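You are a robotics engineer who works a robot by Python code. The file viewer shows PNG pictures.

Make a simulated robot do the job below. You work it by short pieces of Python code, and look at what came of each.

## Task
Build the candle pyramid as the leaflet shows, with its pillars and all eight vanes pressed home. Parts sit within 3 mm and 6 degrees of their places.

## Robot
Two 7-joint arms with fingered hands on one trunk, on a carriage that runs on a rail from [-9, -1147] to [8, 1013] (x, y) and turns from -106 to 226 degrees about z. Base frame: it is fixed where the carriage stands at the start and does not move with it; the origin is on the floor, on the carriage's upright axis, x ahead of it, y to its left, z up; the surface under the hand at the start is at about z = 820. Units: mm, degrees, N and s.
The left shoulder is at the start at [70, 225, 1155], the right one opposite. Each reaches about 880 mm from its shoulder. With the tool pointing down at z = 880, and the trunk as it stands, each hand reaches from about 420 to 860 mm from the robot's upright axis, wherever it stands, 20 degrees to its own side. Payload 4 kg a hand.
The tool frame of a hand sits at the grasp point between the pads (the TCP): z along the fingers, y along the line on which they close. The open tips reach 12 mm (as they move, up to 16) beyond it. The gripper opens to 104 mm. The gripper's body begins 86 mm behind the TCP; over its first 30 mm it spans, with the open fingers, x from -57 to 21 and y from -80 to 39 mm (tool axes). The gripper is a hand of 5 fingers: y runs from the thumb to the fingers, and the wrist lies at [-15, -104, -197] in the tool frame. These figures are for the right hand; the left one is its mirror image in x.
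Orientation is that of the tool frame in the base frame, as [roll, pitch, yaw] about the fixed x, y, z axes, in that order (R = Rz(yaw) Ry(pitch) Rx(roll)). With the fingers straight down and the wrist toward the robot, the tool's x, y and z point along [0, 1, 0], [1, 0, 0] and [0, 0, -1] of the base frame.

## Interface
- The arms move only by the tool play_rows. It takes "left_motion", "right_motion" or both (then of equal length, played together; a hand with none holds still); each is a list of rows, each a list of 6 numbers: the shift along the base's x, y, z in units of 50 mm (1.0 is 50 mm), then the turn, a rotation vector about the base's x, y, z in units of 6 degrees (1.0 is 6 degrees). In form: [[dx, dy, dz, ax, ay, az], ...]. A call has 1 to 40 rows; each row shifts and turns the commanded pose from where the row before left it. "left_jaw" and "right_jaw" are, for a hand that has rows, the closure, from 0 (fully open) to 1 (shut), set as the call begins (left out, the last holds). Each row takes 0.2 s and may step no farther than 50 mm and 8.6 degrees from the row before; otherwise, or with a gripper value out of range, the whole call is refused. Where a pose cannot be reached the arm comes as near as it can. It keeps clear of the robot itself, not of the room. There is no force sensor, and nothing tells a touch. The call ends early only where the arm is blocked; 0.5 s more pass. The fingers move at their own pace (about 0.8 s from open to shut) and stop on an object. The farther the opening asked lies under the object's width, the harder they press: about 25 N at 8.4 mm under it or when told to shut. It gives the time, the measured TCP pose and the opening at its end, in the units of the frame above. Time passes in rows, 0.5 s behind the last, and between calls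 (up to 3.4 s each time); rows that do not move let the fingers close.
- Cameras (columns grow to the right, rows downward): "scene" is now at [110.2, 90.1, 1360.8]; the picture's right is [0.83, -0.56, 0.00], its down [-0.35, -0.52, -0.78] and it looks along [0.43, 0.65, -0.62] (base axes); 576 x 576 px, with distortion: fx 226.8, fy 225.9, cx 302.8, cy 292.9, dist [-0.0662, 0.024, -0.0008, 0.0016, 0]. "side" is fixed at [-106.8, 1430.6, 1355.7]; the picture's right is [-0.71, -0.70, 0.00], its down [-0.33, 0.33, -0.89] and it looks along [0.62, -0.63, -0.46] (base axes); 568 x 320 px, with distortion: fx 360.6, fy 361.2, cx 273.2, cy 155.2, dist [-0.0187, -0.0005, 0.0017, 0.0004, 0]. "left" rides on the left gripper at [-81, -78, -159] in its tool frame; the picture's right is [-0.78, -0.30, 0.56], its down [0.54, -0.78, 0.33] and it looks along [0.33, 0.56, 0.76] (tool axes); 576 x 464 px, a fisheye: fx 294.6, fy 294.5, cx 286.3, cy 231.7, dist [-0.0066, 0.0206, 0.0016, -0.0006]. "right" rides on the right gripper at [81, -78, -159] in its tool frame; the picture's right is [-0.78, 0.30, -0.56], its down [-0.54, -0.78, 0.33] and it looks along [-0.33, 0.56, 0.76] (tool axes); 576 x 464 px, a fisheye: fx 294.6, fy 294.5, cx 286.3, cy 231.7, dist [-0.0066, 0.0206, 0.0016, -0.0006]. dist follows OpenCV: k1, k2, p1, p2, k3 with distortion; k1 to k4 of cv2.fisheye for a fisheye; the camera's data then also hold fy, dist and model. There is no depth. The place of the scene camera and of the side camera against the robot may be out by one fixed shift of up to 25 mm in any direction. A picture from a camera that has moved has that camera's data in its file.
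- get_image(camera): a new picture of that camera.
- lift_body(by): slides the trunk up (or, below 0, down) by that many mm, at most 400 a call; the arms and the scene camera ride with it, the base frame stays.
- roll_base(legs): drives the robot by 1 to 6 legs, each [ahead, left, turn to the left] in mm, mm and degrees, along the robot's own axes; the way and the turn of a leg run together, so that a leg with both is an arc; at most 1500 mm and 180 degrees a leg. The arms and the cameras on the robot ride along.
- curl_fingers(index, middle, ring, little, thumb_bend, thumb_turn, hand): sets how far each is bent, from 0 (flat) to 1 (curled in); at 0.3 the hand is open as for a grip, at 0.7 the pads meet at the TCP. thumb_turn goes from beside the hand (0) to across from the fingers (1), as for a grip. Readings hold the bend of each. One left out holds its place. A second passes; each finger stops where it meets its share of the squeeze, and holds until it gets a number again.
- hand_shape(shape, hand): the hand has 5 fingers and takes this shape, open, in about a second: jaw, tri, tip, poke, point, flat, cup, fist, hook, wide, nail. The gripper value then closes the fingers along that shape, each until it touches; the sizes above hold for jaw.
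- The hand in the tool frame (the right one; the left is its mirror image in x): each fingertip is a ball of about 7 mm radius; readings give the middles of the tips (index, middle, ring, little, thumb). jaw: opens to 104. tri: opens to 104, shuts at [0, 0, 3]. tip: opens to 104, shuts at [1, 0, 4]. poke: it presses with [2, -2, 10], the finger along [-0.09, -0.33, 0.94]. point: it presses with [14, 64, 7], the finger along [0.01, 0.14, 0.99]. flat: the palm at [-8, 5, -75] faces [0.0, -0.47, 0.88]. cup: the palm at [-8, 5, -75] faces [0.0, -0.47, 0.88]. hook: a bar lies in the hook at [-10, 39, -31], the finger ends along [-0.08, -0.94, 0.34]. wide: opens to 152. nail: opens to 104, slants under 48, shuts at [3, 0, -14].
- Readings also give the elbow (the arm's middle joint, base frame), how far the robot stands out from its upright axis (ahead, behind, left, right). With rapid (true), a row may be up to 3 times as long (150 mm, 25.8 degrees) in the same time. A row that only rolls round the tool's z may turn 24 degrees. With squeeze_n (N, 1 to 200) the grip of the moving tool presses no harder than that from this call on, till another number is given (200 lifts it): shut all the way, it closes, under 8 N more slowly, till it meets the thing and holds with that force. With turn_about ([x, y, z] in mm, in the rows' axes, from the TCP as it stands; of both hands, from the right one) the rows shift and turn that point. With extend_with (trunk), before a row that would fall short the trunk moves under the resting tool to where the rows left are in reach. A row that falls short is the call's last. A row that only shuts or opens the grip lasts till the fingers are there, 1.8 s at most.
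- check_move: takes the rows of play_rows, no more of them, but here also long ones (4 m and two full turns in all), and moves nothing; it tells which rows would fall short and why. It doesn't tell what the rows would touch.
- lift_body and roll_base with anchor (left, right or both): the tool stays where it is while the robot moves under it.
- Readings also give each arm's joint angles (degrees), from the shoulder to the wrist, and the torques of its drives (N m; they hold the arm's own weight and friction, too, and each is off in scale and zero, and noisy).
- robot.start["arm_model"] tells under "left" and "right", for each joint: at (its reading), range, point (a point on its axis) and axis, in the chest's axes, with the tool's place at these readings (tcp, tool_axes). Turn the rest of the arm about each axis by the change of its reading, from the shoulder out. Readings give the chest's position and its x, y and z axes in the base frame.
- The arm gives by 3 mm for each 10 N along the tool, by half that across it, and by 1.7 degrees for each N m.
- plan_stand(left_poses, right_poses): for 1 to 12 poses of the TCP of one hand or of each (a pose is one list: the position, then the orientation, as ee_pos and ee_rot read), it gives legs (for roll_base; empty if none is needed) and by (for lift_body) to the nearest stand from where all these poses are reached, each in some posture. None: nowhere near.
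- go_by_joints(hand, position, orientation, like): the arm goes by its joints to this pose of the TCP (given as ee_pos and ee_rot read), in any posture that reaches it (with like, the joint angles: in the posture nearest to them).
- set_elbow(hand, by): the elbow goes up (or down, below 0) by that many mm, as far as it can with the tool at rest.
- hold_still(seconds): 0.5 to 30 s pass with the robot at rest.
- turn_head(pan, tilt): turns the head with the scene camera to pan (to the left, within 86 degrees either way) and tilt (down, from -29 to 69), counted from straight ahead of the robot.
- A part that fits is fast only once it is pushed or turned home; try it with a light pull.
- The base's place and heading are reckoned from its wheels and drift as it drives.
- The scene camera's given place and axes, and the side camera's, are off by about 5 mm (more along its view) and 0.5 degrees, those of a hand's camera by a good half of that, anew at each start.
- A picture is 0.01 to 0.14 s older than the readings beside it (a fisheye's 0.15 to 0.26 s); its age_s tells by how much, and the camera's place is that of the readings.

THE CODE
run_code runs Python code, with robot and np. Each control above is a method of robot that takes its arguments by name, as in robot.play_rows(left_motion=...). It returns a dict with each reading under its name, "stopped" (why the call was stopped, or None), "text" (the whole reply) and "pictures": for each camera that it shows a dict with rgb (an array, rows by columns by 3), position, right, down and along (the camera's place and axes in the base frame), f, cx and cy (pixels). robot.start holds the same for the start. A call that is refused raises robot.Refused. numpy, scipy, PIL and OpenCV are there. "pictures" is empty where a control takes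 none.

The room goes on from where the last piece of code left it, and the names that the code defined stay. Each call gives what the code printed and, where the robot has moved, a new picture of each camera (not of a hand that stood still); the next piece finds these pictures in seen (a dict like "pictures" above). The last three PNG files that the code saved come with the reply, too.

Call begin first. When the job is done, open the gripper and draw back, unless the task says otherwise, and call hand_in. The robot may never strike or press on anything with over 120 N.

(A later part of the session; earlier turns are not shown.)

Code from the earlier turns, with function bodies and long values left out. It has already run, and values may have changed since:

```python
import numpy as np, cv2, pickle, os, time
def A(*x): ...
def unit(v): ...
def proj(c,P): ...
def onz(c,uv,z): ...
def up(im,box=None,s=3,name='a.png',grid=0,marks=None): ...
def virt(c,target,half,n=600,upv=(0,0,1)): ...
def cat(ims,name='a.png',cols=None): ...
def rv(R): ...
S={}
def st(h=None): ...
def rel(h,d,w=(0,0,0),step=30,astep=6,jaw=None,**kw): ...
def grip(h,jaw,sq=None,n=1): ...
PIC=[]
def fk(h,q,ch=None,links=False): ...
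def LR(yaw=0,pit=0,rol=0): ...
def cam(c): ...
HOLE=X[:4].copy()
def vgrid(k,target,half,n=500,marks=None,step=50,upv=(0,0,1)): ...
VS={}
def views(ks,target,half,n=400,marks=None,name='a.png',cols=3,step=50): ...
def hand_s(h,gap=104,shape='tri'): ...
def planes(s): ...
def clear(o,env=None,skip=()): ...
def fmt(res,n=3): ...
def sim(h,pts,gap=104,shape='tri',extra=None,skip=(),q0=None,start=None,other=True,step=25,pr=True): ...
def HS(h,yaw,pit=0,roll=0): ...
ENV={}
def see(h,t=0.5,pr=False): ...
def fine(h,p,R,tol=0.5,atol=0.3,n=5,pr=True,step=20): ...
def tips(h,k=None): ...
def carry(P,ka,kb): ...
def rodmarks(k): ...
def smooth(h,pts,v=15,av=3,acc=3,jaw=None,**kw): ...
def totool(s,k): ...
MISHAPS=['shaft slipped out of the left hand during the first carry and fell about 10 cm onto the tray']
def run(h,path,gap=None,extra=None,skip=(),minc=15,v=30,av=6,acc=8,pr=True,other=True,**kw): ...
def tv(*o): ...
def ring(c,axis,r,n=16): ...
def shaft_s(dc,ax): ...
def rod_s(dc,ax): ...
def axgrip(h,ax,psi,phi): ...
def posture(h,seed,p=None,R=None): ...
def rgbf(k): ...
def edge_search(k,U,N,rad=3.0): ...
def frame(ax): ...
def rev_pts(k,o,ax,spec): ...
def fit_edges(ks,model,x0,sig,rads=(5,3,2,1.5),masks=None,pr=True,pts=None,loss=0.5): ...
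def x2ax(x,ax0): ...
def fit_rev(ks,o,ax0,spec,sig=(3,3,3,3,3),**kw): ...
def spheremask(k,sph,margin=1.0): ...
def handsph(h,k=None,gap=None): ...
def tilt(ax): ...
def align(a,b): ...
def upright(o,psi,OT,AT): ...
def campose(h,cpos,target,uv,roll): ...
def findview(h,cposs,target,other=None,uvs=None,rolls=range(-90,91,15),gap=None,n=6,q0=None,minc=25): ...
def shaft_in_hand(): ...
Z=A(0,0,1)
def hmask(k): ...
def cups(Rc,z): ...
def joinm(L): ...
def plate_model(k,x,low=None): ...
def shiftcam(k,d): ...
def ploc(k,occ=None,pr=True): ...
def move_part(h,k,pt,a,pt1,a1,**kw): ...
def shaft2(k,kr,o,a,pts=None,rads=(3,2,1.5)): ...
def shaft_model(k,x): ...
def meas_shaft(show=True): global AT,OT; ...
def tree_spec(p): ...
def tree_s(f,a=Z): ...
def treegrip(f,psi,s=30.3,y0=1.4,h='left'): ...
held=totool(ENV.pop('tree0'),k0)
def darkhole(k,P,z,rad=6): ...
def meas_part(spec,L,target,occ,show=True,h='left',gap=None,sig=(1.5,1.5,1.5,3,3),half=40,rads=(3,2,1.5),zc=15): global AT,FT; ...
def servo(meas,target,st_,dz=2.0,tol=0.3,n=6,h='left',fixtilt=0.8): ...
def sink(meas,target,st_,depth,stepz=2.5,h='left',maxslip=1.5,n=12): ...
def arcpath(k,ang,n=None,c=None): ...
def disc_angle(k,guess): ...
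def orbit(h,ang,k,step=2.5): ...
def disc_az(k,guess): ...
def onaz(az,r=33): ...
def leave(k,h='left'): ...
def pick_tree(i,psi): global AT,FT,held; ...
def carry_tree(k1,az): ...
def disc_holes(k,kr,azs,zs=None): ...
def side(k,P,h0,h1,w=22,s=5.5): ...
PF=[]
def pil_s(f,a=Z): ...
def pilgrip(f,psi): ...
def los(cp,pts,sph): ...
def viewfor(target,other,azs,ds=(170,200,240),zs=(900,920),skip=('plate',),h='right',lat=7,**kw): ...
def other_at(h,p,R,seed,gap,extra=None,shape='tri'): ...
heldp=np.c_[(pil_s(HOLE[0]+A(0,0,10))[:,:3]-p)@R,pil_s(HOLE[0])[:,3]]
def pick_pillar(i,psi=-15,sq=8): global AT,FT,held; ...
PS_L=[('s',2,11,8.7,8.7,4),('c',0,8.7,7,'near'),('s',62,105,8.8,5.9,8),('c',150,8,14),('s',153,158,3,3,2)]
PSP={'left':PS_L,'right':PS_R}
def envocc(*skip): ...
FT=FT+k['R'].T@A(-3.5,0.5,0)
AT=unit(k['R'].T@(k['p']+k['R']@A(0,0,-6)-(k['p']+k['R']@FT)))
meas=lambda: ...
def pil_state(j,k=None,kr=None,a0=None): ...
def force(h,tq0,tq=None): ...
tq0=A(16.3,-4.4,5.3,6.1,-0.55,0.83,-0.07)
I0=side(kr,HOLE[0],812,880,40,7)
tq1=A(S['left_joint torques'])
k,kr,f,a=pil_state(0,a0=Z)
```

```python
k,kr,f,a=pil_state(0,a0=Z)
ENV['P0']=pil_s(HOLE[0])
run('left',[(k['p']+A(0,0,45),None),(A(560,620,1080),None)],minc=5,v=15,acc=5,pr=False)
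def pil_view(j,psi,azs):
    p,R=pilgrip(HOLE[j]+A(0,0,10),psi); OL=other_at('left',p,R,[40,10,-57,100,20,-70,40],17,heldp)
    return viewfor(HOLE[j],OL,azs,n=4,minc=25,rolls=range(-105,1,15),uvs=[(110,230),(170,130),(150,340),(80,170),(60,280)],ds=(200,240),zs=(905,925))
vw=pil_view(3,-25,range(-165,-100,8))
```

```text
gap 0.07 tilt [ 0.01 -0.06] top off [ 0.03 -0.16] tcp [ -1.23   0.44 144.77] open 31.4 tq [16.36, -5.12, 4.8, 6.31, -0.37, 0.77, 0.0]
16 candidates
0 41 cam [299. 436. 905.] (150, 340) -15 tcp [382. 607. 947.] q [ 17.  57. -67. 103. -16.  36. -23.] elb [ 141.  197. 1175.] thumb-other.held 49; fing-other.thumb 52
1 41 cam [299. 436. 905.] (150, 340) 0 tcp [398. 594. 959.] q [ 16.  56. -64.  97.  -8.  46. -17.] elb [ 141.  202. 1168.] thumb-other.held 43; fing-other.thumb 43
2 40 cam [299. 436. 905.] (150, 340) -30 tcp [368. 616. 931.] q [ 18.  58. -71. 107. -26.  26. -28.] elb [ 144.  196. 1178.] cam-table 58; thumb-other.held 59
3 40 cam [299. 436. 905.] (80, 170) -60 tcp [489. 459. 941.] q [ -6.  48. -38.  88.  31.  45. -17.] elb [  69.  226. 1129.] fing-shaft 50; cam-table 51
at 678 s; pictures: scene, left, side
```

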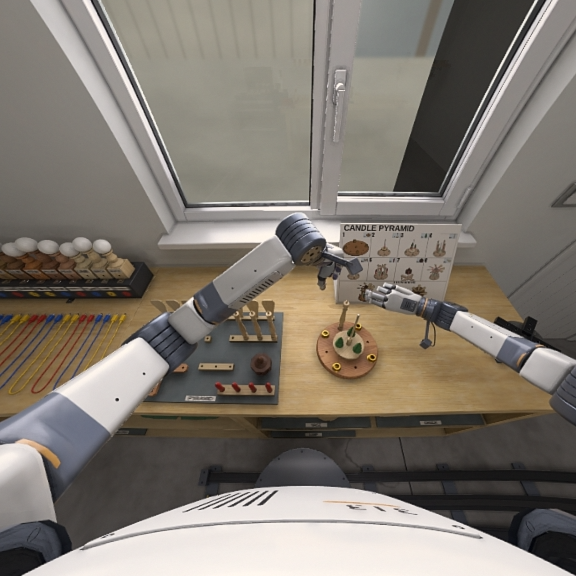

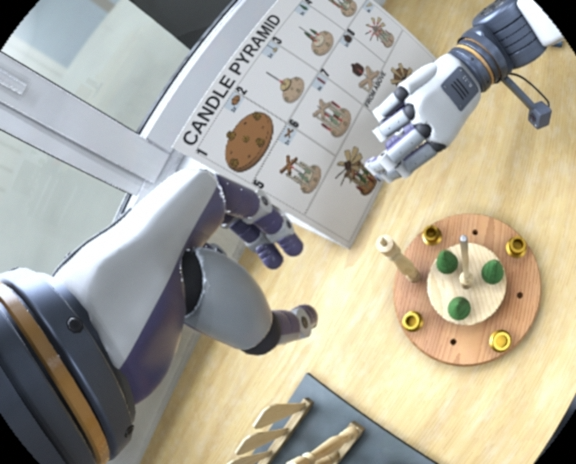

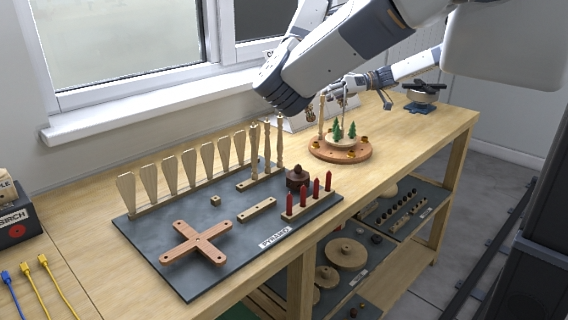

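```python
import os
import inspect
st()
pv,Rv=vw[3][1],vw[3][2]
run('right',[(A(540,400,975),None),(pv,Rv)],minc=15)
k1=pick_pillar(1)
st()
```

```text
left [559.6, 619.9, 1079.6] [-179.8, -0.5, 55.1] gap 31.4 q [49.6, 7.1, -54.4, 94.6, 29.9, -82.6, 26.2] elb [340.3, 951.5, 1156.0]
right [615.1, 446.8, 939.1] [137.2, 48.6, 157.1] gap 42.2 q [35.6, 47.8, -64.5, 61.0, -4.5, 50.7, 5.5] elb [224.3, 237.4, 1174.3]
[540. 400. 975.] q [ 26.  64. -60.  79.   2.  49.   2.] mg 64  elb [ 158.  176. 1218.] | cam-table 80; fing-P0 82; thumb-leaflet 87
[489. 459. 941.] q [ -3.  50. -43.  88.  36.  46. -20.] mg 56  elb [  79.  219. 1137.] | fing-shaft 50; cam-table 51; fing-treeB 54
fine left 4 at [513.84 877.5  986.62] err [-0.61  1.    0.46] [ 0.24 -0.32 -0.33]
4.4 [[-8.2, 8.8, 5.4], [8.7, 11.4, 4.3], [24.9, -5.0, -65.1], [36.2, -5.2, -70.6], [-0.1, -11.7, 2.8]]
4.4
left [513.8, 877.6, 1011.2] [179.9, -0.4, 75.0] gap 4.4 q [24.8, 41.6, -38.3, 117.7, 29.4, -74.8, 32.9] elb [198.3, 1138.4, 1132.9]
right [488.9, 459.9, 942.0] [115.4, 24.0, 119.1] gap 42.2 q [-2.0, 51.0, -44.5, 88.3, 37.4, 46.7, -21.6] elb [78.7, 218.3, 1140.1]
at 699 s; pictures: scene, right, left, side, a.png
```

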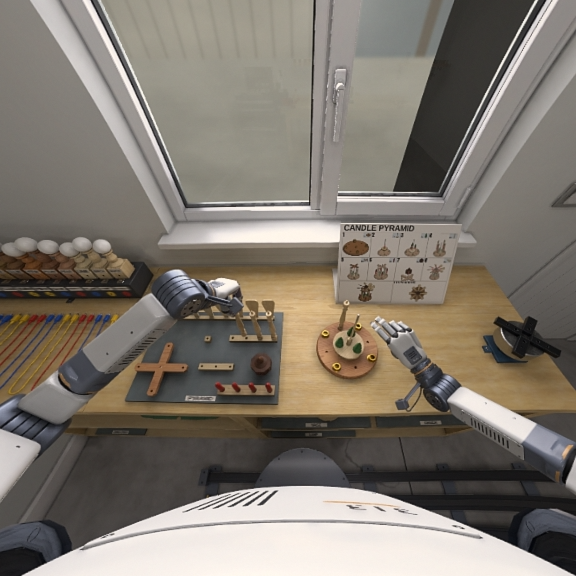

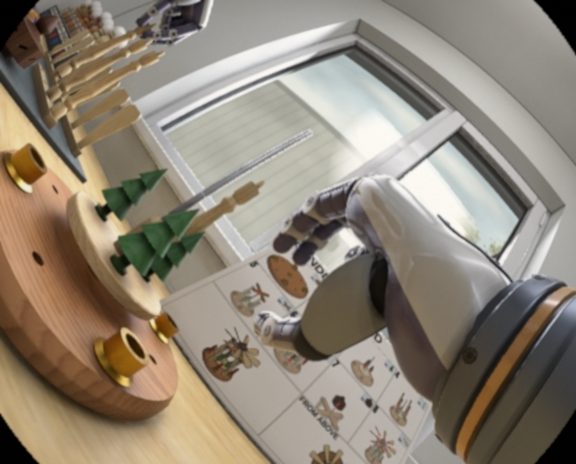

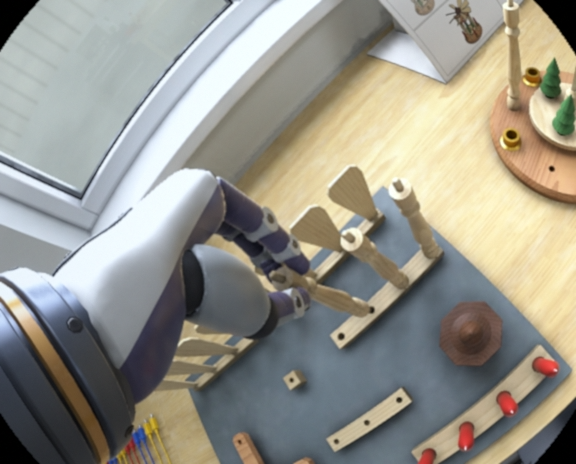

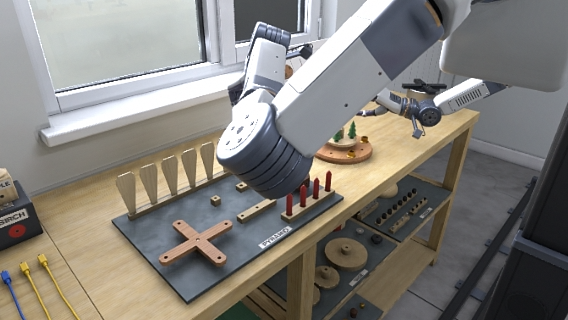

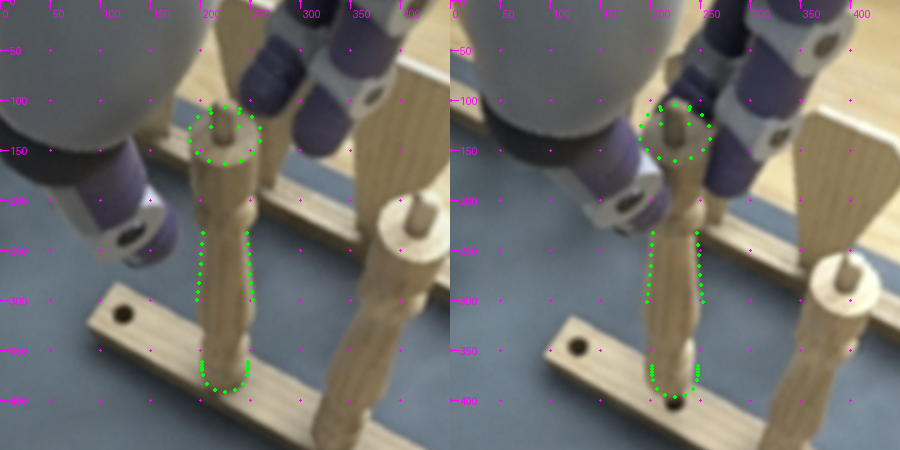

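```python
j=3; psi=-25
pt,Rt=upright(HOLE[j]+A(0,0,28),psi,FT,AT)
path=[(k1['p']+A(0,0,30),None),(A(556,860,1052),None),(A(556,720,1052),LR(-25)),(A(pt[0]+10,pt[1]+25,1052),Rt),(pt+A(0,0,25),Rt),(pt,Rt)]
q,w=sim('left',path,gap=9,extra=held)
print(w)
```

```text
[ 514.  877. 1042.] q [ 28.  42. -37. 120.  32. -79.  33.] mg 24  elb [ 209. 1141. 1140.] | held-pil2 29; fing-pil2 31; held-tray 42
[ 556.  860. 1052.] q [ 34.  36. -39. 112.  33. -81.  31.] mg 28  elb [ 246. 1114. 1140.] | held-pil2 27; held-vane6 29; held-vane5 41
[ 556.  720. 1052.] q [ 41.  19. -49. 105.  27. -83.  30.] mg 32  elb [ 299. 1022. 1128.] | held-pil2 26; held-pil3 27; held-vane7 28
[ 472.  636. 1052.] q [ 38.  10. -58. 112.  16. -93.  41.] mg 22  elb [ 291.  965. 1105.] | held-treeC 48; held-plate 54; held-shaft 56
[ 462.  611. 1037.] q [ 37.   7. -61. 110.  13. -92.  43.] mg 23  elb [ 287.  946. 1099.] | held-treeC 22; held-shaft 28; held-plate 39
[ 462.  611. 1012.] q [ 35.   8. -62. 108.  12. -88.  43.] mg 25  elb [ 278.  952. 1092.] | held-plate 14; held-treeC 18; held-shaft 19
14.084478826732582
at 699 s; pictures: none, as the robot has not moved
```

```python
run('left',path,gap=9,extra=held,minc=12,v=18,av=3,acc=3,pr=False)
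occ=envocc()
st_=meas_part(PSP,150,HOLE[j],occ,half=85,zc=75,rads=(5,3,2,1.5))
```

```text
foot-target [-2.15  0.02 28.88] tilt [-0.68 -0.64] FT [  1.47   0.05 144.72] tcp [ 460.66  611.02 1013.66] gap 0.2
at 705 s; pictures: scene, left, side, a.png
```

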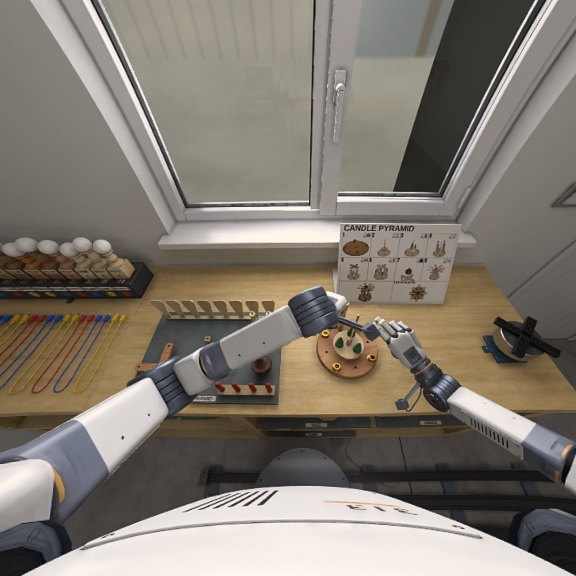

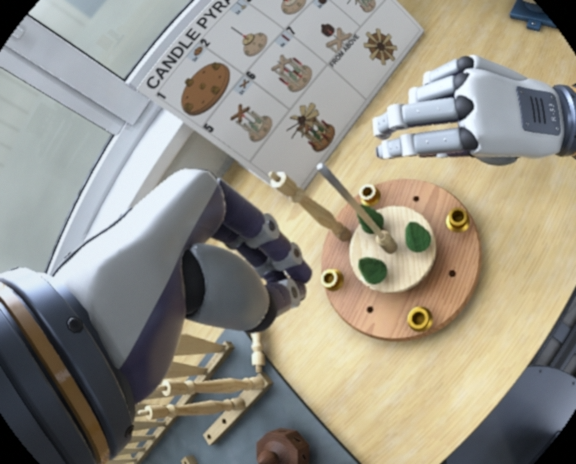

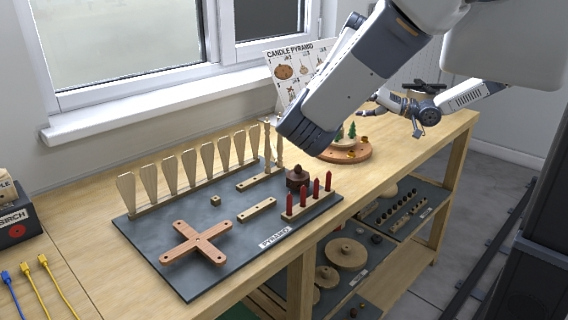

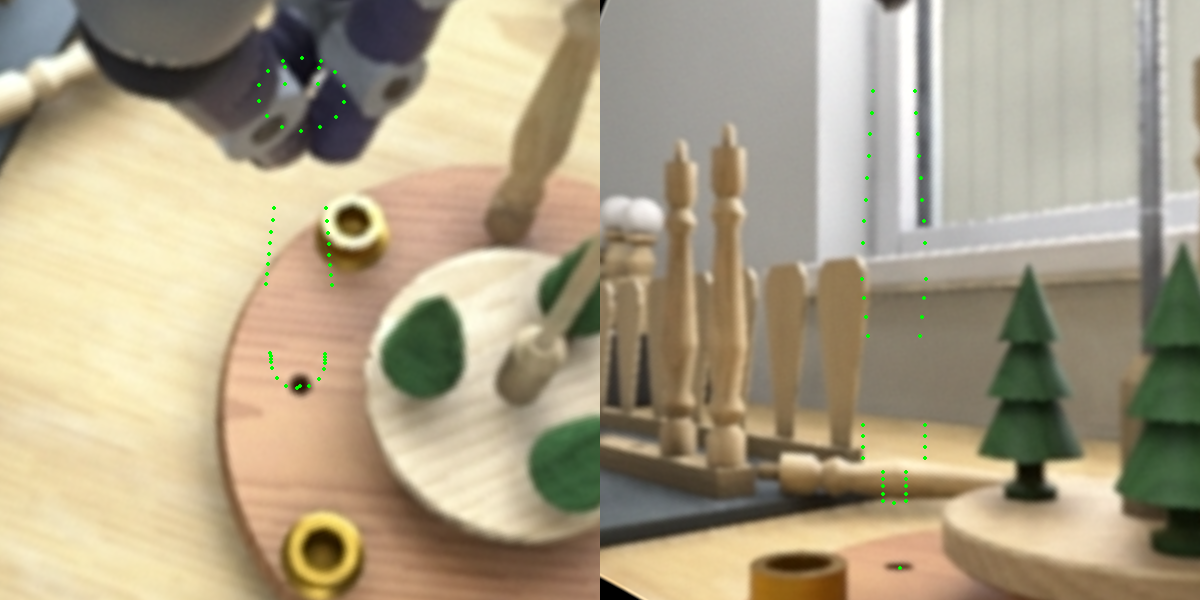

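```python
MISHAPS.append('second pillar slipped out of the left hand during its carry (cause not shown), fell onto the tray edge/table')
st(); print(S['left_fingertips'])
grip('left',0.68)
run('left',[(A(470,640,1075),None),(A(500,700,1090),LR(-25))],minc=15,pr=True)
ka=see('left'); 
run('left',[(A(540,800,1090),LR(-10))],minc=15,pr=True)
kb=see('left'); kr=see('right',0)
views([ka,kb,kr],A(560,740,835),150,600)
```

```text
left [461.1, 610.6, 1014.0] [-179.9, 0.4, 65.0] gap 0.2 q [35.4, 8.0, -62.3, 107.8, 11.7, -87.8, 43.6] elb [278.8, 953.3, 1092.6]
right [488.8, 459.9, 942.1] [115.2, 24.0, 118.9] gap 42.2 q [-1.9, 50.9, -44.6, 88.1, 37.3, 46.8, -21.5] elb [83.1, 219.5, 1138.8]
[[-7.7, 1.9, 2.5], [9.3, 2.3, 4.1], [24.3, -3.6, -65.3], [36.6, -5.3, -70.3], [-0.2, -5.3, 2.0]]
[ 470.  640. 1075.] q [ 40.  10. -57. 114.  18. -96.  41.] mg 19  elb [ 300.  964. 1113.] | fing-shaft 50; fing-P0 77; thumb-shaft 85
[ 500.  700. 1090.] q [ 41.  17. -50. 116.  25. -94.  36.] mg 20  elb [ 300. 1010. 1125.] | fing-shaft 102; thumb-pil3 108; fing-pil3 111
[ 540.  800. 1090.] q [ 41.  29. -45. 116.  27. -93.  43.] mg 22  elb [ 285. 1074. 1144.] | thumb-pil3 75; thumb-pil2 79; fing-pil3 83
at 711 s; pictures: scene, left, side, a.png
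```

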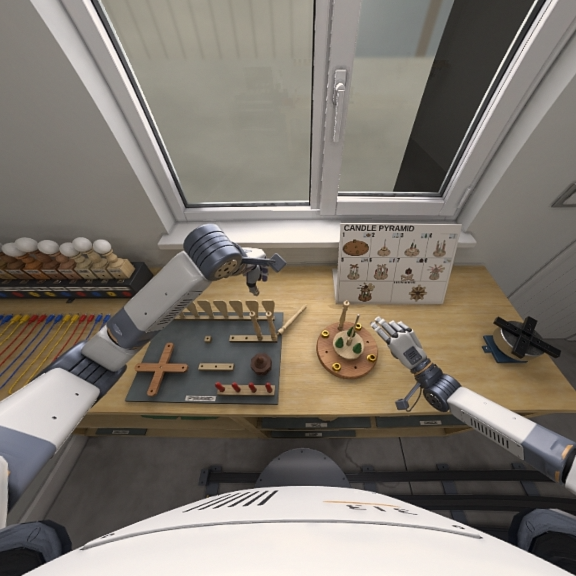

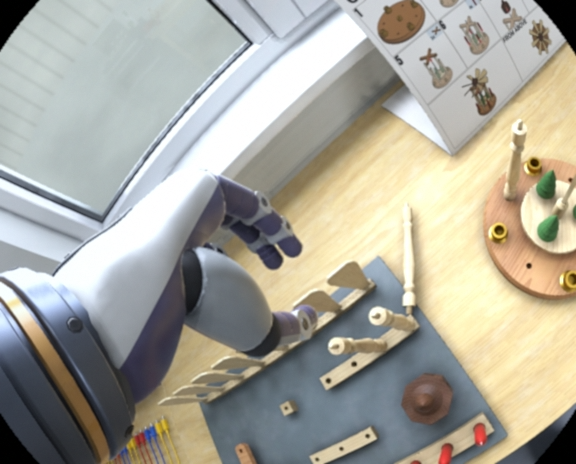

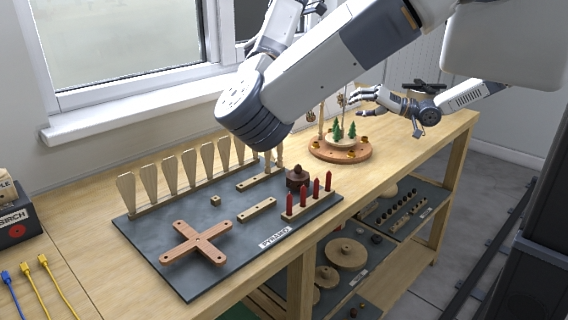

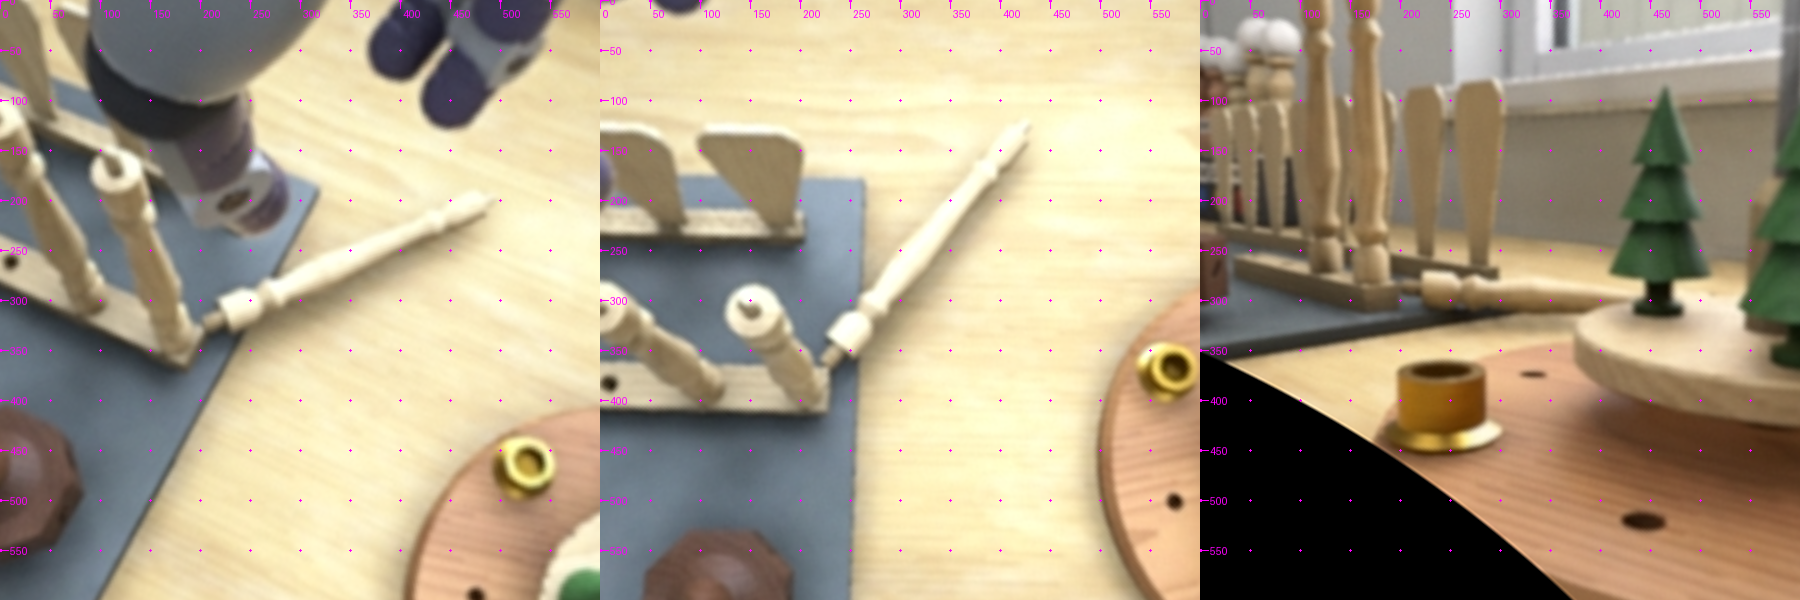

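```python
last=None
for c in PIC[-110:]:
    s=c['S']
    if c['cam']=='left':
        t=np.round(A(s['left_fingertips'])[[0,1,4]].ravel(),1)
        if last is None or np.abs(t-last).max()>0.35: print(c['id'],s.get('time',s.get('t')),s['left_finger_gap'],t)
        last=t
print([k for k in S if 'left' in k or 'time' in k])
views([ka,kb,kr],A(535,755,835),35,500,name='a.png'); VS1=dict(VS)
views([ka,kb],A(640,680,828),35,500,name='b.png'); VS2=dict(VS)
```

```text
275 570.6 32.4 [ -8.7  24.2   3.9   8.8  22.7   3.9  -0.4 -24.9   3.1]
277 574.2 18.4 [ -8.9  14.1   4.1   8.7  14.1   3.4   0.  -20.1   3.3]
278 576.1 17.9 [ -8.9  14.1   4.1   8.7  14.5   3.8   0.  -19.7   3.4]
281 588.7 16.9 [ -8.9  14.1   4.1   8.8  13.6   4.    0.3 -19.4   2.7]
283 589.8 16.5 [ -9.7  12.8   3.4   8.8  13.6   4.    0.3 -19.4   2.7]
301 601.0 33.5 [ -9.5  23.5   3.9   8.3  23.2   3.7   0.3 -24.5   3.6]
311 625.3 6.8 [ -8.6   9.6   3.9   9.4  11.8   3.4   0.  -10.5   3.1]
313 635.2 9.1 [ -9.3   9.3   2.7   8.6  10.5   2.8   0.  -10.5   3.1]
315 635.7 8.5 [ -8.7   9.6   3.8   8.6  10.5   2.8  -0.8 -11.3   2.9]
317 637.7 7.1 [ -8.7   9.6   3.8   9.   11.9   5.1  -0.5 -11.    2.7]
323 640.7 7.8 [ -8.7   9.6   3.8   9.   11.9   5.1  -0.3 -11.5   3.2]
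327 642.8 8.5 [ -7.9  10.    4.    9.   11.9   5.1   0.4 -11.5   2.6]
331 645.6 8.4 [ -7.9  10.    4.    9.3  11.3   3.4   0.4 -11.5   2.6]
343 652.3 5.3 [ -9.    9.8   4.3   9.3  11.3   3.4   0.4 -11.5   2.6]
345 653.4 7.1 [ -8.   10.3   3.5  10.6  11.4   3.3  -0.2 -10.2   1.9]
349 656.0 7.3 [ -6.9   9.5   3.6  10.6  11.4   3.3  -0.2 -10.2   1.9]
351 657.2 7.3 [ -6.9   9.5   3.6  10.6  11.4   3.3  -0.5 -10.5   3.1]
353 658.6 7.8 [ -6.9   9.5   3.6  10.6  11.4   3.3   1.4 -11.1   1.6]
355 660.0 7.8 [ -7.1   9.1   2.7  10.6  11.4   3.3   1.4 -11.1   1.6]
357 662.1 7.2 [-7.6  8.8  3.9 10.6 11.4  3.3  0.5 -9.8  1.9]
359 663.9 24.2 [ -8.1  17.6   4.4   9.   18.    3.    0.  -19.4   3. ]
361 665.8 12.1 [ -8.4  11.2   3.4   8.1  12.1   3.5   0.2 -12.2   3.4]
363 667.5 12.1 [ -9.4  11.9   3.9   8.1  12.1   3.5  -0.3 -13.2   2.3]
365 671.2 6.2 [ -9.1  10.2   4.2   8.3  11.1   3.7   0.9 -12.1   3. ]
367 672.4 5.9 [ -9.1  10.2   4.2   9.3  11.4   3.7   0.9 -12.1   3. ]
369 675.6 31.4 [ -8.5  24.3   3.5   9.3  23.6   4.   -0.1 -23.6   3.3]
378 695.8 4.4 [ -8.2   8.8   5.4   8.7  11.4   4.3  -0.1 -11.7   2.8]
380 704.7 0.2 [-7.7  1.9  2.5  9.3  2.3  4.1 -0.2 -5.3  2. ]
382 708.3 32.1 [ -7.5  23.4   4.    9.4  24.6   4.4   0.1 -25.7   3.3]
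['time', 'left_ee_pos', 'left_ee_rot', 'left_finger_gap', 'left_shape', 'left_bend', 'left_fingertips', 'left_joint angles', 'left_joint torques', 'left_elbow', 'trunk travel left (down, up)', "left joints allow a turn about the tool's z of", 'left hand out of reach, approached as far as the arm can']
at 711 s; pictures: a.png, b.png
```

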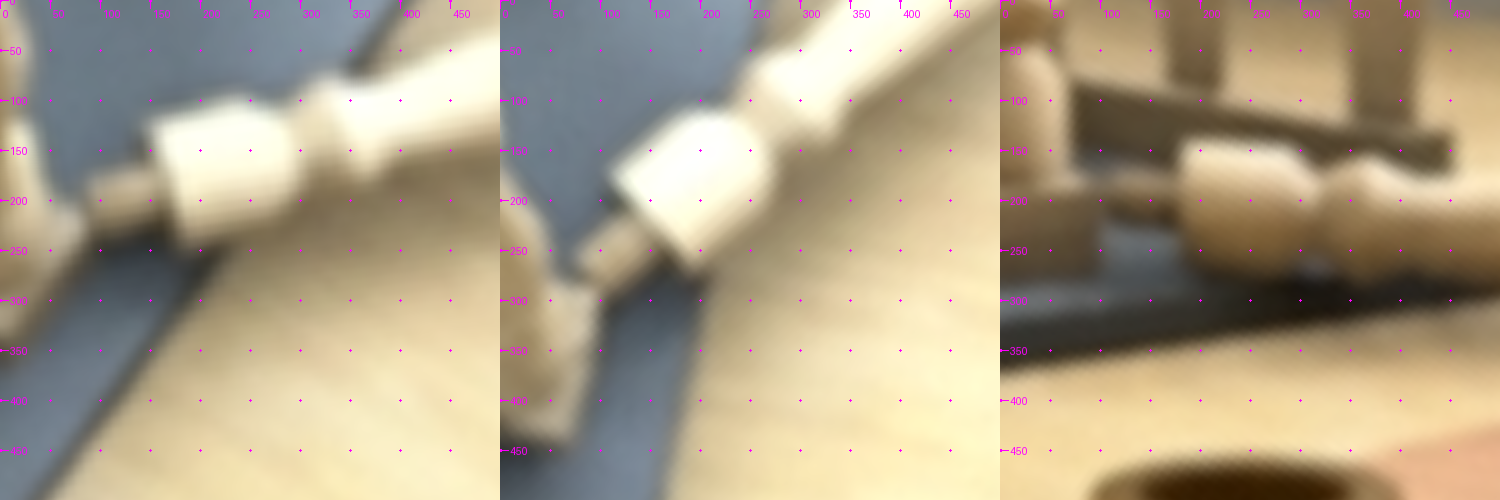

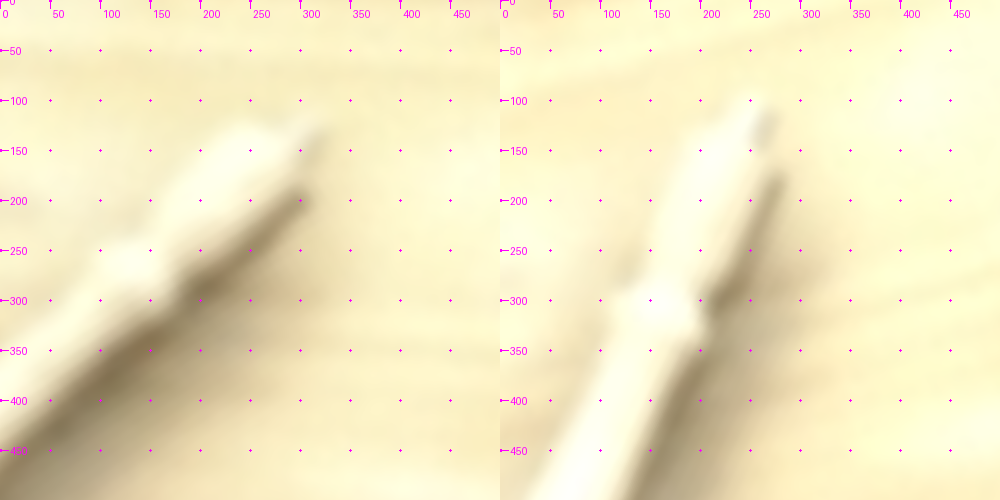

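```python
VS.clear(); VS.update(VS1); f0=tv((0,(165,180)),(1,(150,222)),(2,(182,205)))
VS.clear(); VS.update(VS2); h0=tv((0,(285,165)),(1,(245,148))); print(onz(VS[0],(285,165),828.2),onz(VS[1],(245,148),828.2))
h0=(onz(VS[0],(285,165),828.2)+onz(VS[1],(245,148),828.2))/2
print(np.linalg.norm(h0-f0))
PLY=[('s',-8,-2,3.3,3.3,3),('c',0,8.7,10),('s',2,11,8.7,8.7,4),('s',36,52,7.3,9,4),('s',62,105,8.8,5.9,8),('s',135,148,8,8,4)]
occ=envocc()
f,a=fit_rev([ka,kb,kr],f0,unit(h0-f0),PLY,sig=(2,2,1,1,.5),rads=(3,2,1.5),masks=[spheremask(k,occ,1) for k in(ka,kb,kr)])
print(f,a,f+150*a,np.degrees(np.arctan2(a[1],a[0])))
ims=[]
for k in(ka,kb,kr):
    v=virt(k,f+75*a,95,620); ims.append(up(v,None,1,None,marks=proj(v,rev_pts(k,f,a,PLY)[0])))
cat(ims)
```

```text
tri [535.07 769.59 839.63] res [-2.69  3.63 -3.8   1.03  7.42 -1.56]
tri [656.52 675.72 825.05] res [ 1.79 -2.57 -0.9   3.  ]
[654.11 675.86 828.2 ] [655.38 675.93 828.2 ]
152.41994148625608
fit [534.04 769.93 840.34   0.52   0.32] sd [0.23 0.23 0.3  0.28 0.18] n 76 med 0.16
[534.04 769.93 840.34] [ 0.79 -0.61 -0.08] [652.19 678.38 827.7 ] -37.77188789479107
at 711 s; pictures: a.png
```

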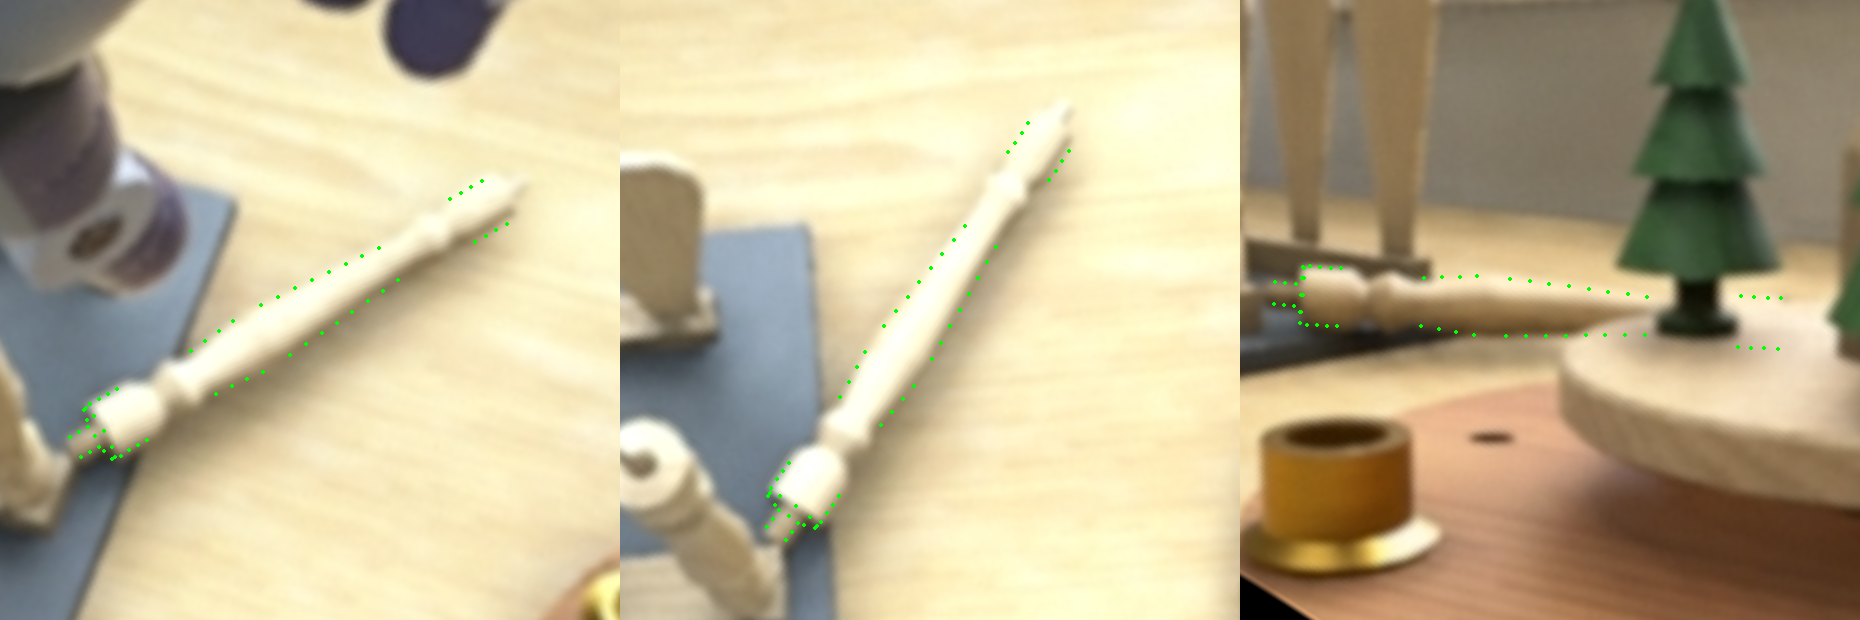

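```python
FL,AL=f.copy(),a.copy(); ENV['fallen']=pil_s(FL,AL)
def fine(h,p,R,tol=0.5,atol=0.4,n=5,pr=True,step=20,g=0.7):
    for i in range(n+1):
        k=see(h); e=A(p)-k['p']; w=rv(R@k['R'].T)
        if (np.linalg.norm(e*A(1,1,0.6))<tol and np.linalg.norm(w)<atol) or i==n: break
        gg=1 if np.linalg.norm(e)>2 else g
        rel(h,e*gg,w*gg if np.linalg.norm(w)>0.25 else (0,0,0),step=step)
    if pr: print('fine',h,i,'at',k['p'],'err',e,w)
    return k
def tips(h='left'): return A(S[h+'_fingertips'])[[0,1,4]].ravel()
def J(g): return 1-g/104
i=2; psi=-15
p,R=pilgrip(PF[i],psi); sk=[('fing','pil%d'%i),('thumb','pil%d'%i)]
run('left',[(p+A(0,0,90),R),(p+A(0,0,45),R)],gap=33,skip=sk,pr=True)
k=fine('left',p+A(0,0,40),R,tol=1,n=1)
smooth('left',[(p,R)],v=8,acc=3); k=fine('left',p,R,tol=0.4,n=6)
I0=vgrid(k,PF[i]+A(0,0,110),60,450,rev_pts(k,PF[i],Z,PS_L)[0])[1]
grip('left',J(18),sq=6); print(S['left_finger_gap'],tips(),S['left_bend'])
grip('left',J(7),sq=14); print(S['left_finger_gap'],tips(),S['left_bend']); k0=see('left'); print(S['left_finger_gap'],tips(),S['left_bend'])
FT=k0['R'].T@(PF[i]-k0['p']); AT=k0['R'].T@Z
I1=vgrid(k0,PF[i]+A(0,0,110),60,450,rev_pts(k0,PF[i],Z,PS_L)[0])[1]
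rel('left',A(0,0,5),step=2); k1=see('left'); print(S['left_finger_gap'],tips(),S['left_bend'])
f=k1['p']+k1['R']@FT; I2=vgrid(k1,f+A(0,0,110),60,450,rev_pts(k1,f,Z,PS_L)[0])[1]
k1=see('left',10); print(S['left_finger_gap'],tips(),S['left_bend'])
f=k1['p']+k1['R']@FT; I3=vgrid(k1,f+A(0,0,110),60,450,rev_pts(k1,f,Z,PS_L)[0])[1]
cat([I0,I1,I2,I3])
```

```text
[ 512.  831. 1077.] q [ 36.  37. -43. 122.  32. -87.  39.] mg 22  elb [ 251. 1116. 1147.] | fing-pil3 71; thumb-pil3 77; fing-vane7 134
[ 512.  831. 1032.] q [ 32.  37. -45. 119.  28. -81.  39.] mg 24  elb [ 232. 1118. 1134.] | fing-pil3 36; thumb-pil3 54; palm-pil2 93
fine left 1 at [ 512.77  831.5  1026.81] err [-0.36 -0.15  0.3 ] [-0.3   0.07  0.25]
fine left 6 at [512.13 831.05 986.8 ] err [0.29 0.3  0.31] [ 0.16  0.01 -0.26]
19.8 [ -8.8  16.1   3.8   8.5  15.8   3.   -0.4 -15.9   1.8] [0.64, 0.64, 0.95, 0.96, 0.62, 1.0]
10.9 [-7.4 11.2  2.8  8.3 11.   3.2  0.7 -9.5  1.8] [0.67, 0.68, 0.99, 1.0, 0.66, 1.0]
9.5 [ -9.5  11.1   4.    8.3  11.    3.2   0.4 -10.8   2.2] [0.67, 0.68, 1.0, 1.0, 0.67, 1.0]
9.9 [ -8.6  11.1   4.7   7.9  11.2   3.7  -0.9 -10.8   2. ] [0.67, 0.67, 1.0, 1.0, 0.67, 1.0]
10.0 [ -8.2  11.1   2.9   8.7  10.7   2.8   0.1 -11.    2.5] [0.67, 0.67, 1.0, 1.0, 0.67, 1.0]
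at 736 s; pictures: scene, left, side, a.png
```

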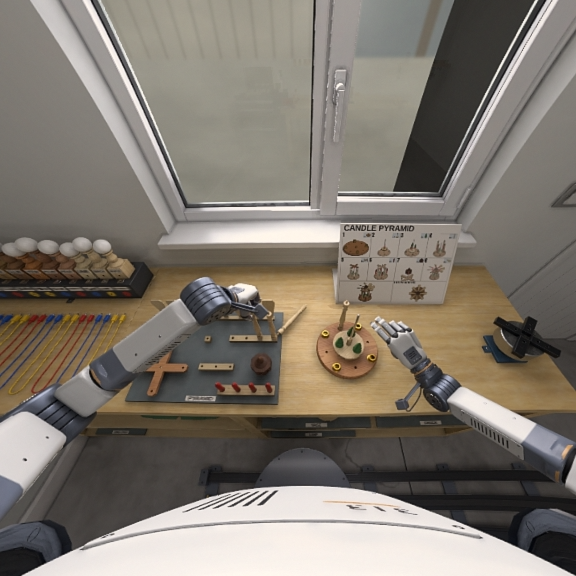

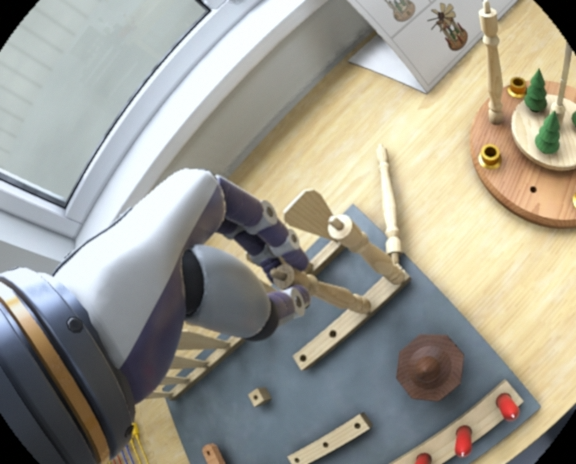

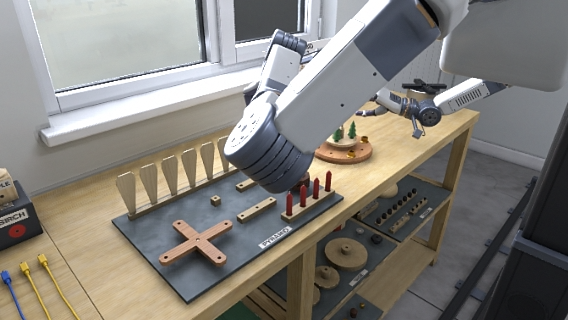

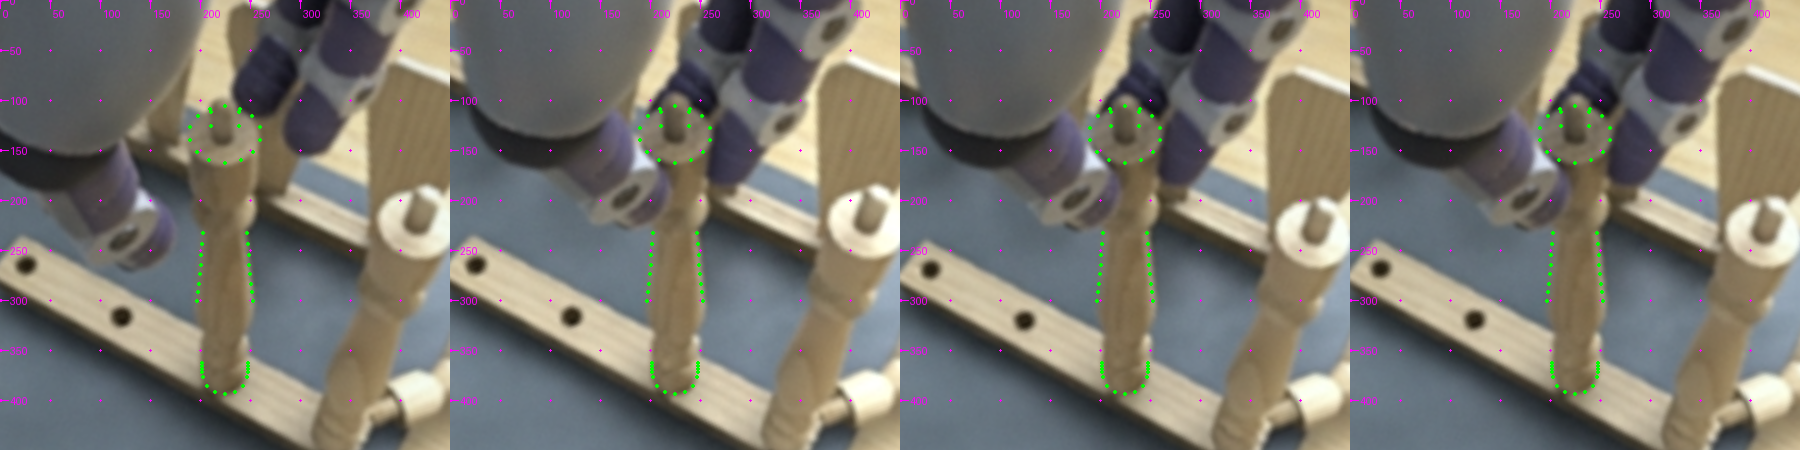

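```python
held=totool(ENV.pop('pil2'),k0)
smooth('left',[(k0['p']+A(0,0,25),R)],v=4,acc=2); k1=see('left',2); print(S['left_finger_gap'],tips())
f=k1['p']+k1['R']@FT; vgrid(k1,f+A(0,0,110),60,450,rev_pts(k1,f,Z,PS_L)[0])[1].save('a.png')
j=2
for psi in(-25,-10,5):
    pt,Rt=upright(HOLE[j]+A(0,0,28),psi,FT,AT)
    path=[(k1['p']+A(-5,0,45),None),(A(468,825,1060),None),(A(455,720,1060),LR(-20)),(A(385,630,1055),LR(psi)),(A(385,560,1055),Rt),(pt+A(-8,0,30),Rt),(pt,Rt),(pt-A(0,0,28),Rt)]
    print(psi); q,w=sim('left',path,gap=10,extra=held,skip=[('held','plate')])
```

```text
10.0 [ -8.2  11.1   2.9   8.7  10.7   2.8  -0.7 -11.7   2.9]
-25
[ 508.  831. 1057.] q [ 33.  37. -43. 121.  30. -85.  39.] mg 23  elb [ 239. 1117. 1138.] | held-pil3 29; fing-pil3 36; thumb-pil3 50
[ 468.  825. 1060.] q [ 30.  38. -44. 129.  28. -88.  43.] mg 15  elb [ 224. 1124. 1134.] | held-pil3 32; held-hub 42; fing-pil3 54
[ 455.  720. 1060.] q [ 35.  23. -54. 125.  19. -95.  45.] mg 15  elb [ 269. 1039. 1110.] | held-pil3 31; held-hub 40; fing-pil3 56
[ 385.  630. 1055.] q [  34.   10.  -66.  125.   10. -102.   50.] mg 13  elb [ 272.  963. 1090.] | held-cups 58; held-table 77; held-tray 81
[ 385.  560. 1055.] q [  36.   -1.  -70.  114.    7. -102.   52.] mg 13  elb [ 282.  897. 1095.] | held-cups 43; held-shaft 57; held-treeA 64
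[ 399.  526. 1042.] q [ 37.  -6. -71. 105.   6. -97.  52.] mg 15  elb [ 284.  872. 1101.] | held-treeA 37; held-shaft 37; held-cups 50
[ 407.  526. 1012.] q [ 36.  -4. -72. 102.   5. -92.  52.] mg 18  elb [ 278.  880. 1095.] | held-shaft 19; fing-shaft 24; held-treeA 24
[407. 526. 984.] q [ 34.  -3. -73. 100.   3. -88.  53.] mg 20  elb [ 270.  887. 1088.] | held-table 6; held-shaft 13; fing-shaft 18
-10
[ 508.  831. 1057.] q [ 33.  37. -43. 121.  30. -85.  39.] mg 23  elb [ 239. 1117. 1138.] | held-pil3 29; fing-pil3 36; thumb-pil3 50
[ 468.  825. 1060.] q [ 30.  38. -44. 129.  28. -88.  43.] mg 15  elb [ 224. 1124. 1134.] | held-pil3 32; held-hub 42; fing-pil3 54
[ 455.  720. 1060.] q [ 35.  23. -54. 125.  19. -95.  45.] mg 15  elb [ 269. 1039. 1110.] | held-pil3 31; held-hub 40; fing-pil3 56
[ 385.  630. 1055.] q [  33.    5.  -68.  123.    1. -111.   60.] mg 4  elb [ 266.  935. 1083.] | held-cups 58; held-table 77; held-tray 81
[ 385.  560. 1055.] q [  35.   -6.  -71.  111.   -1. -110.   62.] mg 4  elb [ 273.  871. 1092.] | held-cups 43; held-shaft 57; held-treeA 64
[ 399.  525. 1042.] q [  36.  -10.  -71.  102.   -2. -105.   63.] mg 7  elb [ 274.  846. 1099.] | held-treeA 37; held-shaft 37; held-cups 50
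[ 407.  525. 1012.] q [  35.   -8.  -72.   99.   -3. -100.   64.] mg 12  elb [ 269.  855. 1093.] | held-shaft 19; held-treeA 24; fing-shaft 32
[407. 525. 984.] q [ 33.  -7. -74.  97.  -4. -96.  65.] mg 15  elb [ 261.  861. 1086.] | held-table 6; held-shaft 13; held-treeA 24
5
[ 508.  831. 1057.] q [ 33.  37. -43. 121.  30. -85.  39.] mg 23  elb [ 239. 1117. 1138.] | held-pil3 29; fing-pil3 36; thumb-pil3 50
[ 468.  825. 1060.] q [ 30.  38. -44. 129.  28. -88.  43.] mg 15  elb [ 224. 1124. 1134.] | held-pil3 32; held-hub 42; fing-pil3 54
[ 455.  720. 1060.] q [ 35.  23. -54. 125.  19. -95.  45.] mg 15  elb [ 269. 1039. 1110.] | held-pil3 31; held-hub 40; fing-pil3 56
[ 385.  630. 1055.] q [  66.    6.  -93.  119.   31. -112.  108.] mg 3  elb [ 384.  938. 1223.] | held-cups 58; held-table 77; held-tray 81
[ 385.  560. 1055.] q [  65.   -6.  -93.  107.   31. -111.  108.] mg 3  elb [ 379.  869. 1223.] | held-cups 43; held-shaft 57; held-treeA 64
[ 399.  525. 1042.] q [  65.  -11.  -94.   97.   30. -107.  106.] mg 6  elb [ 373.  841. 1223.] | held-treeA 37; held-shaft 37; held-cups 50
[ 407.  525. 1012.] q [  63.  -10.  -96.   94.   28. -103.  106.] mg 10  elb [ 369.  844. 1213.] | held-shaft 19; held-treeA 24; held-table 34
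[407. 525. 984.] q [  61.  -10.  -99.   92.   26. -100.  107.] mg 13  elb [ 363.  845. 1202.] | held-table 6; held-shaft 13; held-treeA 24
at 740 s; pictures: scene, left, side, a.png
```

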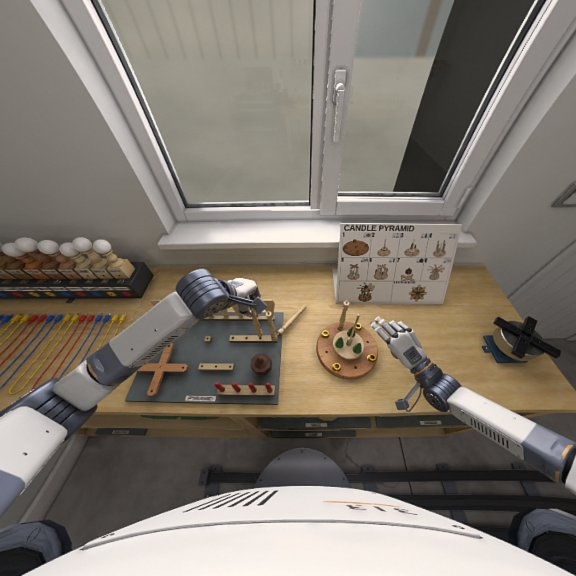

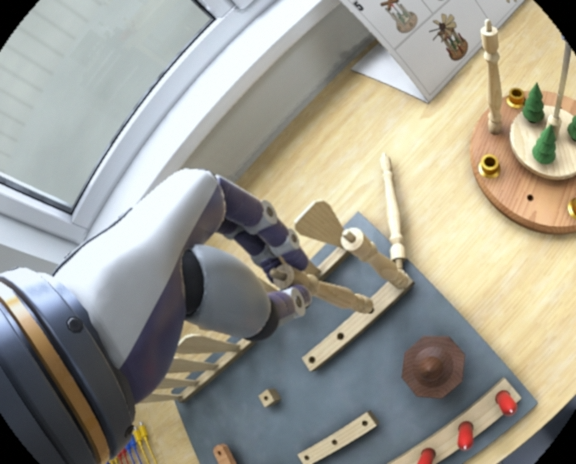

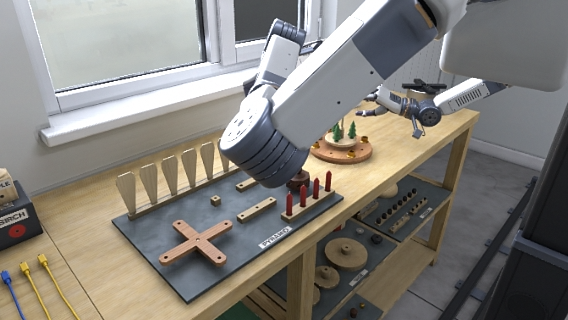

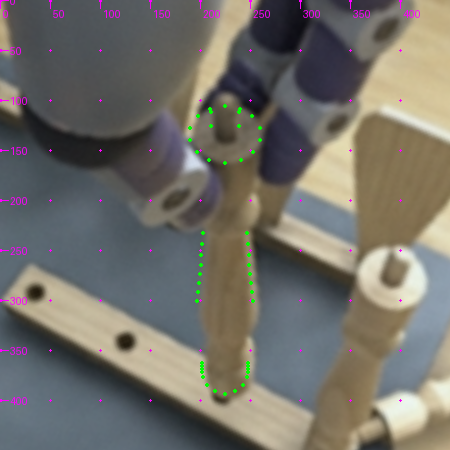

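```python
def stages(h,path,gmin,gap,extra,minc=12,v=15,skip=(),**kw):
    sim(h,[pp for leg in path for pp in leg],gap=gap,extra=extra,skip=skip,pr=False)
    for leg in path:
        run(h,leg,gap=gap,extra=extra,minc=minc,v=v,av=3,acc=3,pr=False,skip=skip,**kw); print(S[h+'_ee_pos'],S[h+'_finger_gap'],tips(h))
        if S[h+'_finger_gap']<gmin: raise RuntimeError('grip changed')
psi=-18
pt,Rt=upright(HOLE[j]+A(0,0,28),psi,FT,AT)
stages('left',[[(k1['p']+A(-5,0,35),None),(A(468,825,1050),None),(A(455,730,1045),LR(-25))],[(A(390,630,1035),LR(-25)),(A(388,560,1035),LR(-22))],[(pt+A(-8,0,15),Rt),(pt,Rt)]],6,10,held)
occ=envocc()
st_=meas_part(PSP,150,HOLE[j],occ,half=85,zc=75,rads=(5,3,2,1.5))
```

```text
[455.2, 728.5, 1045.0] 10.0 [ -8.2  11.1   2.9   8.7  10.7   2.8  -0.7 -11.7   2.9]
[389.5, 560.6, 1035.1] 10.0 [ -8.2  11.1   2.9   7.8  11.1   3.5  -0.7 -11.7   2.9]
[408.0, 525.7, 1011.9] 10.2 [ -8.2  11.1   2.9   8.8  11.2   2.8  -0.7 -11.7   2.9]
foot-target [-1.6  -1.1  28.59] tilt [0.29 0.22] FT [ -0.38   0.52 143.33] tcp [ 406.69  525.25 1011.98] gap 10.6
at 749 s; pictures: scene, left, side, a.png
```

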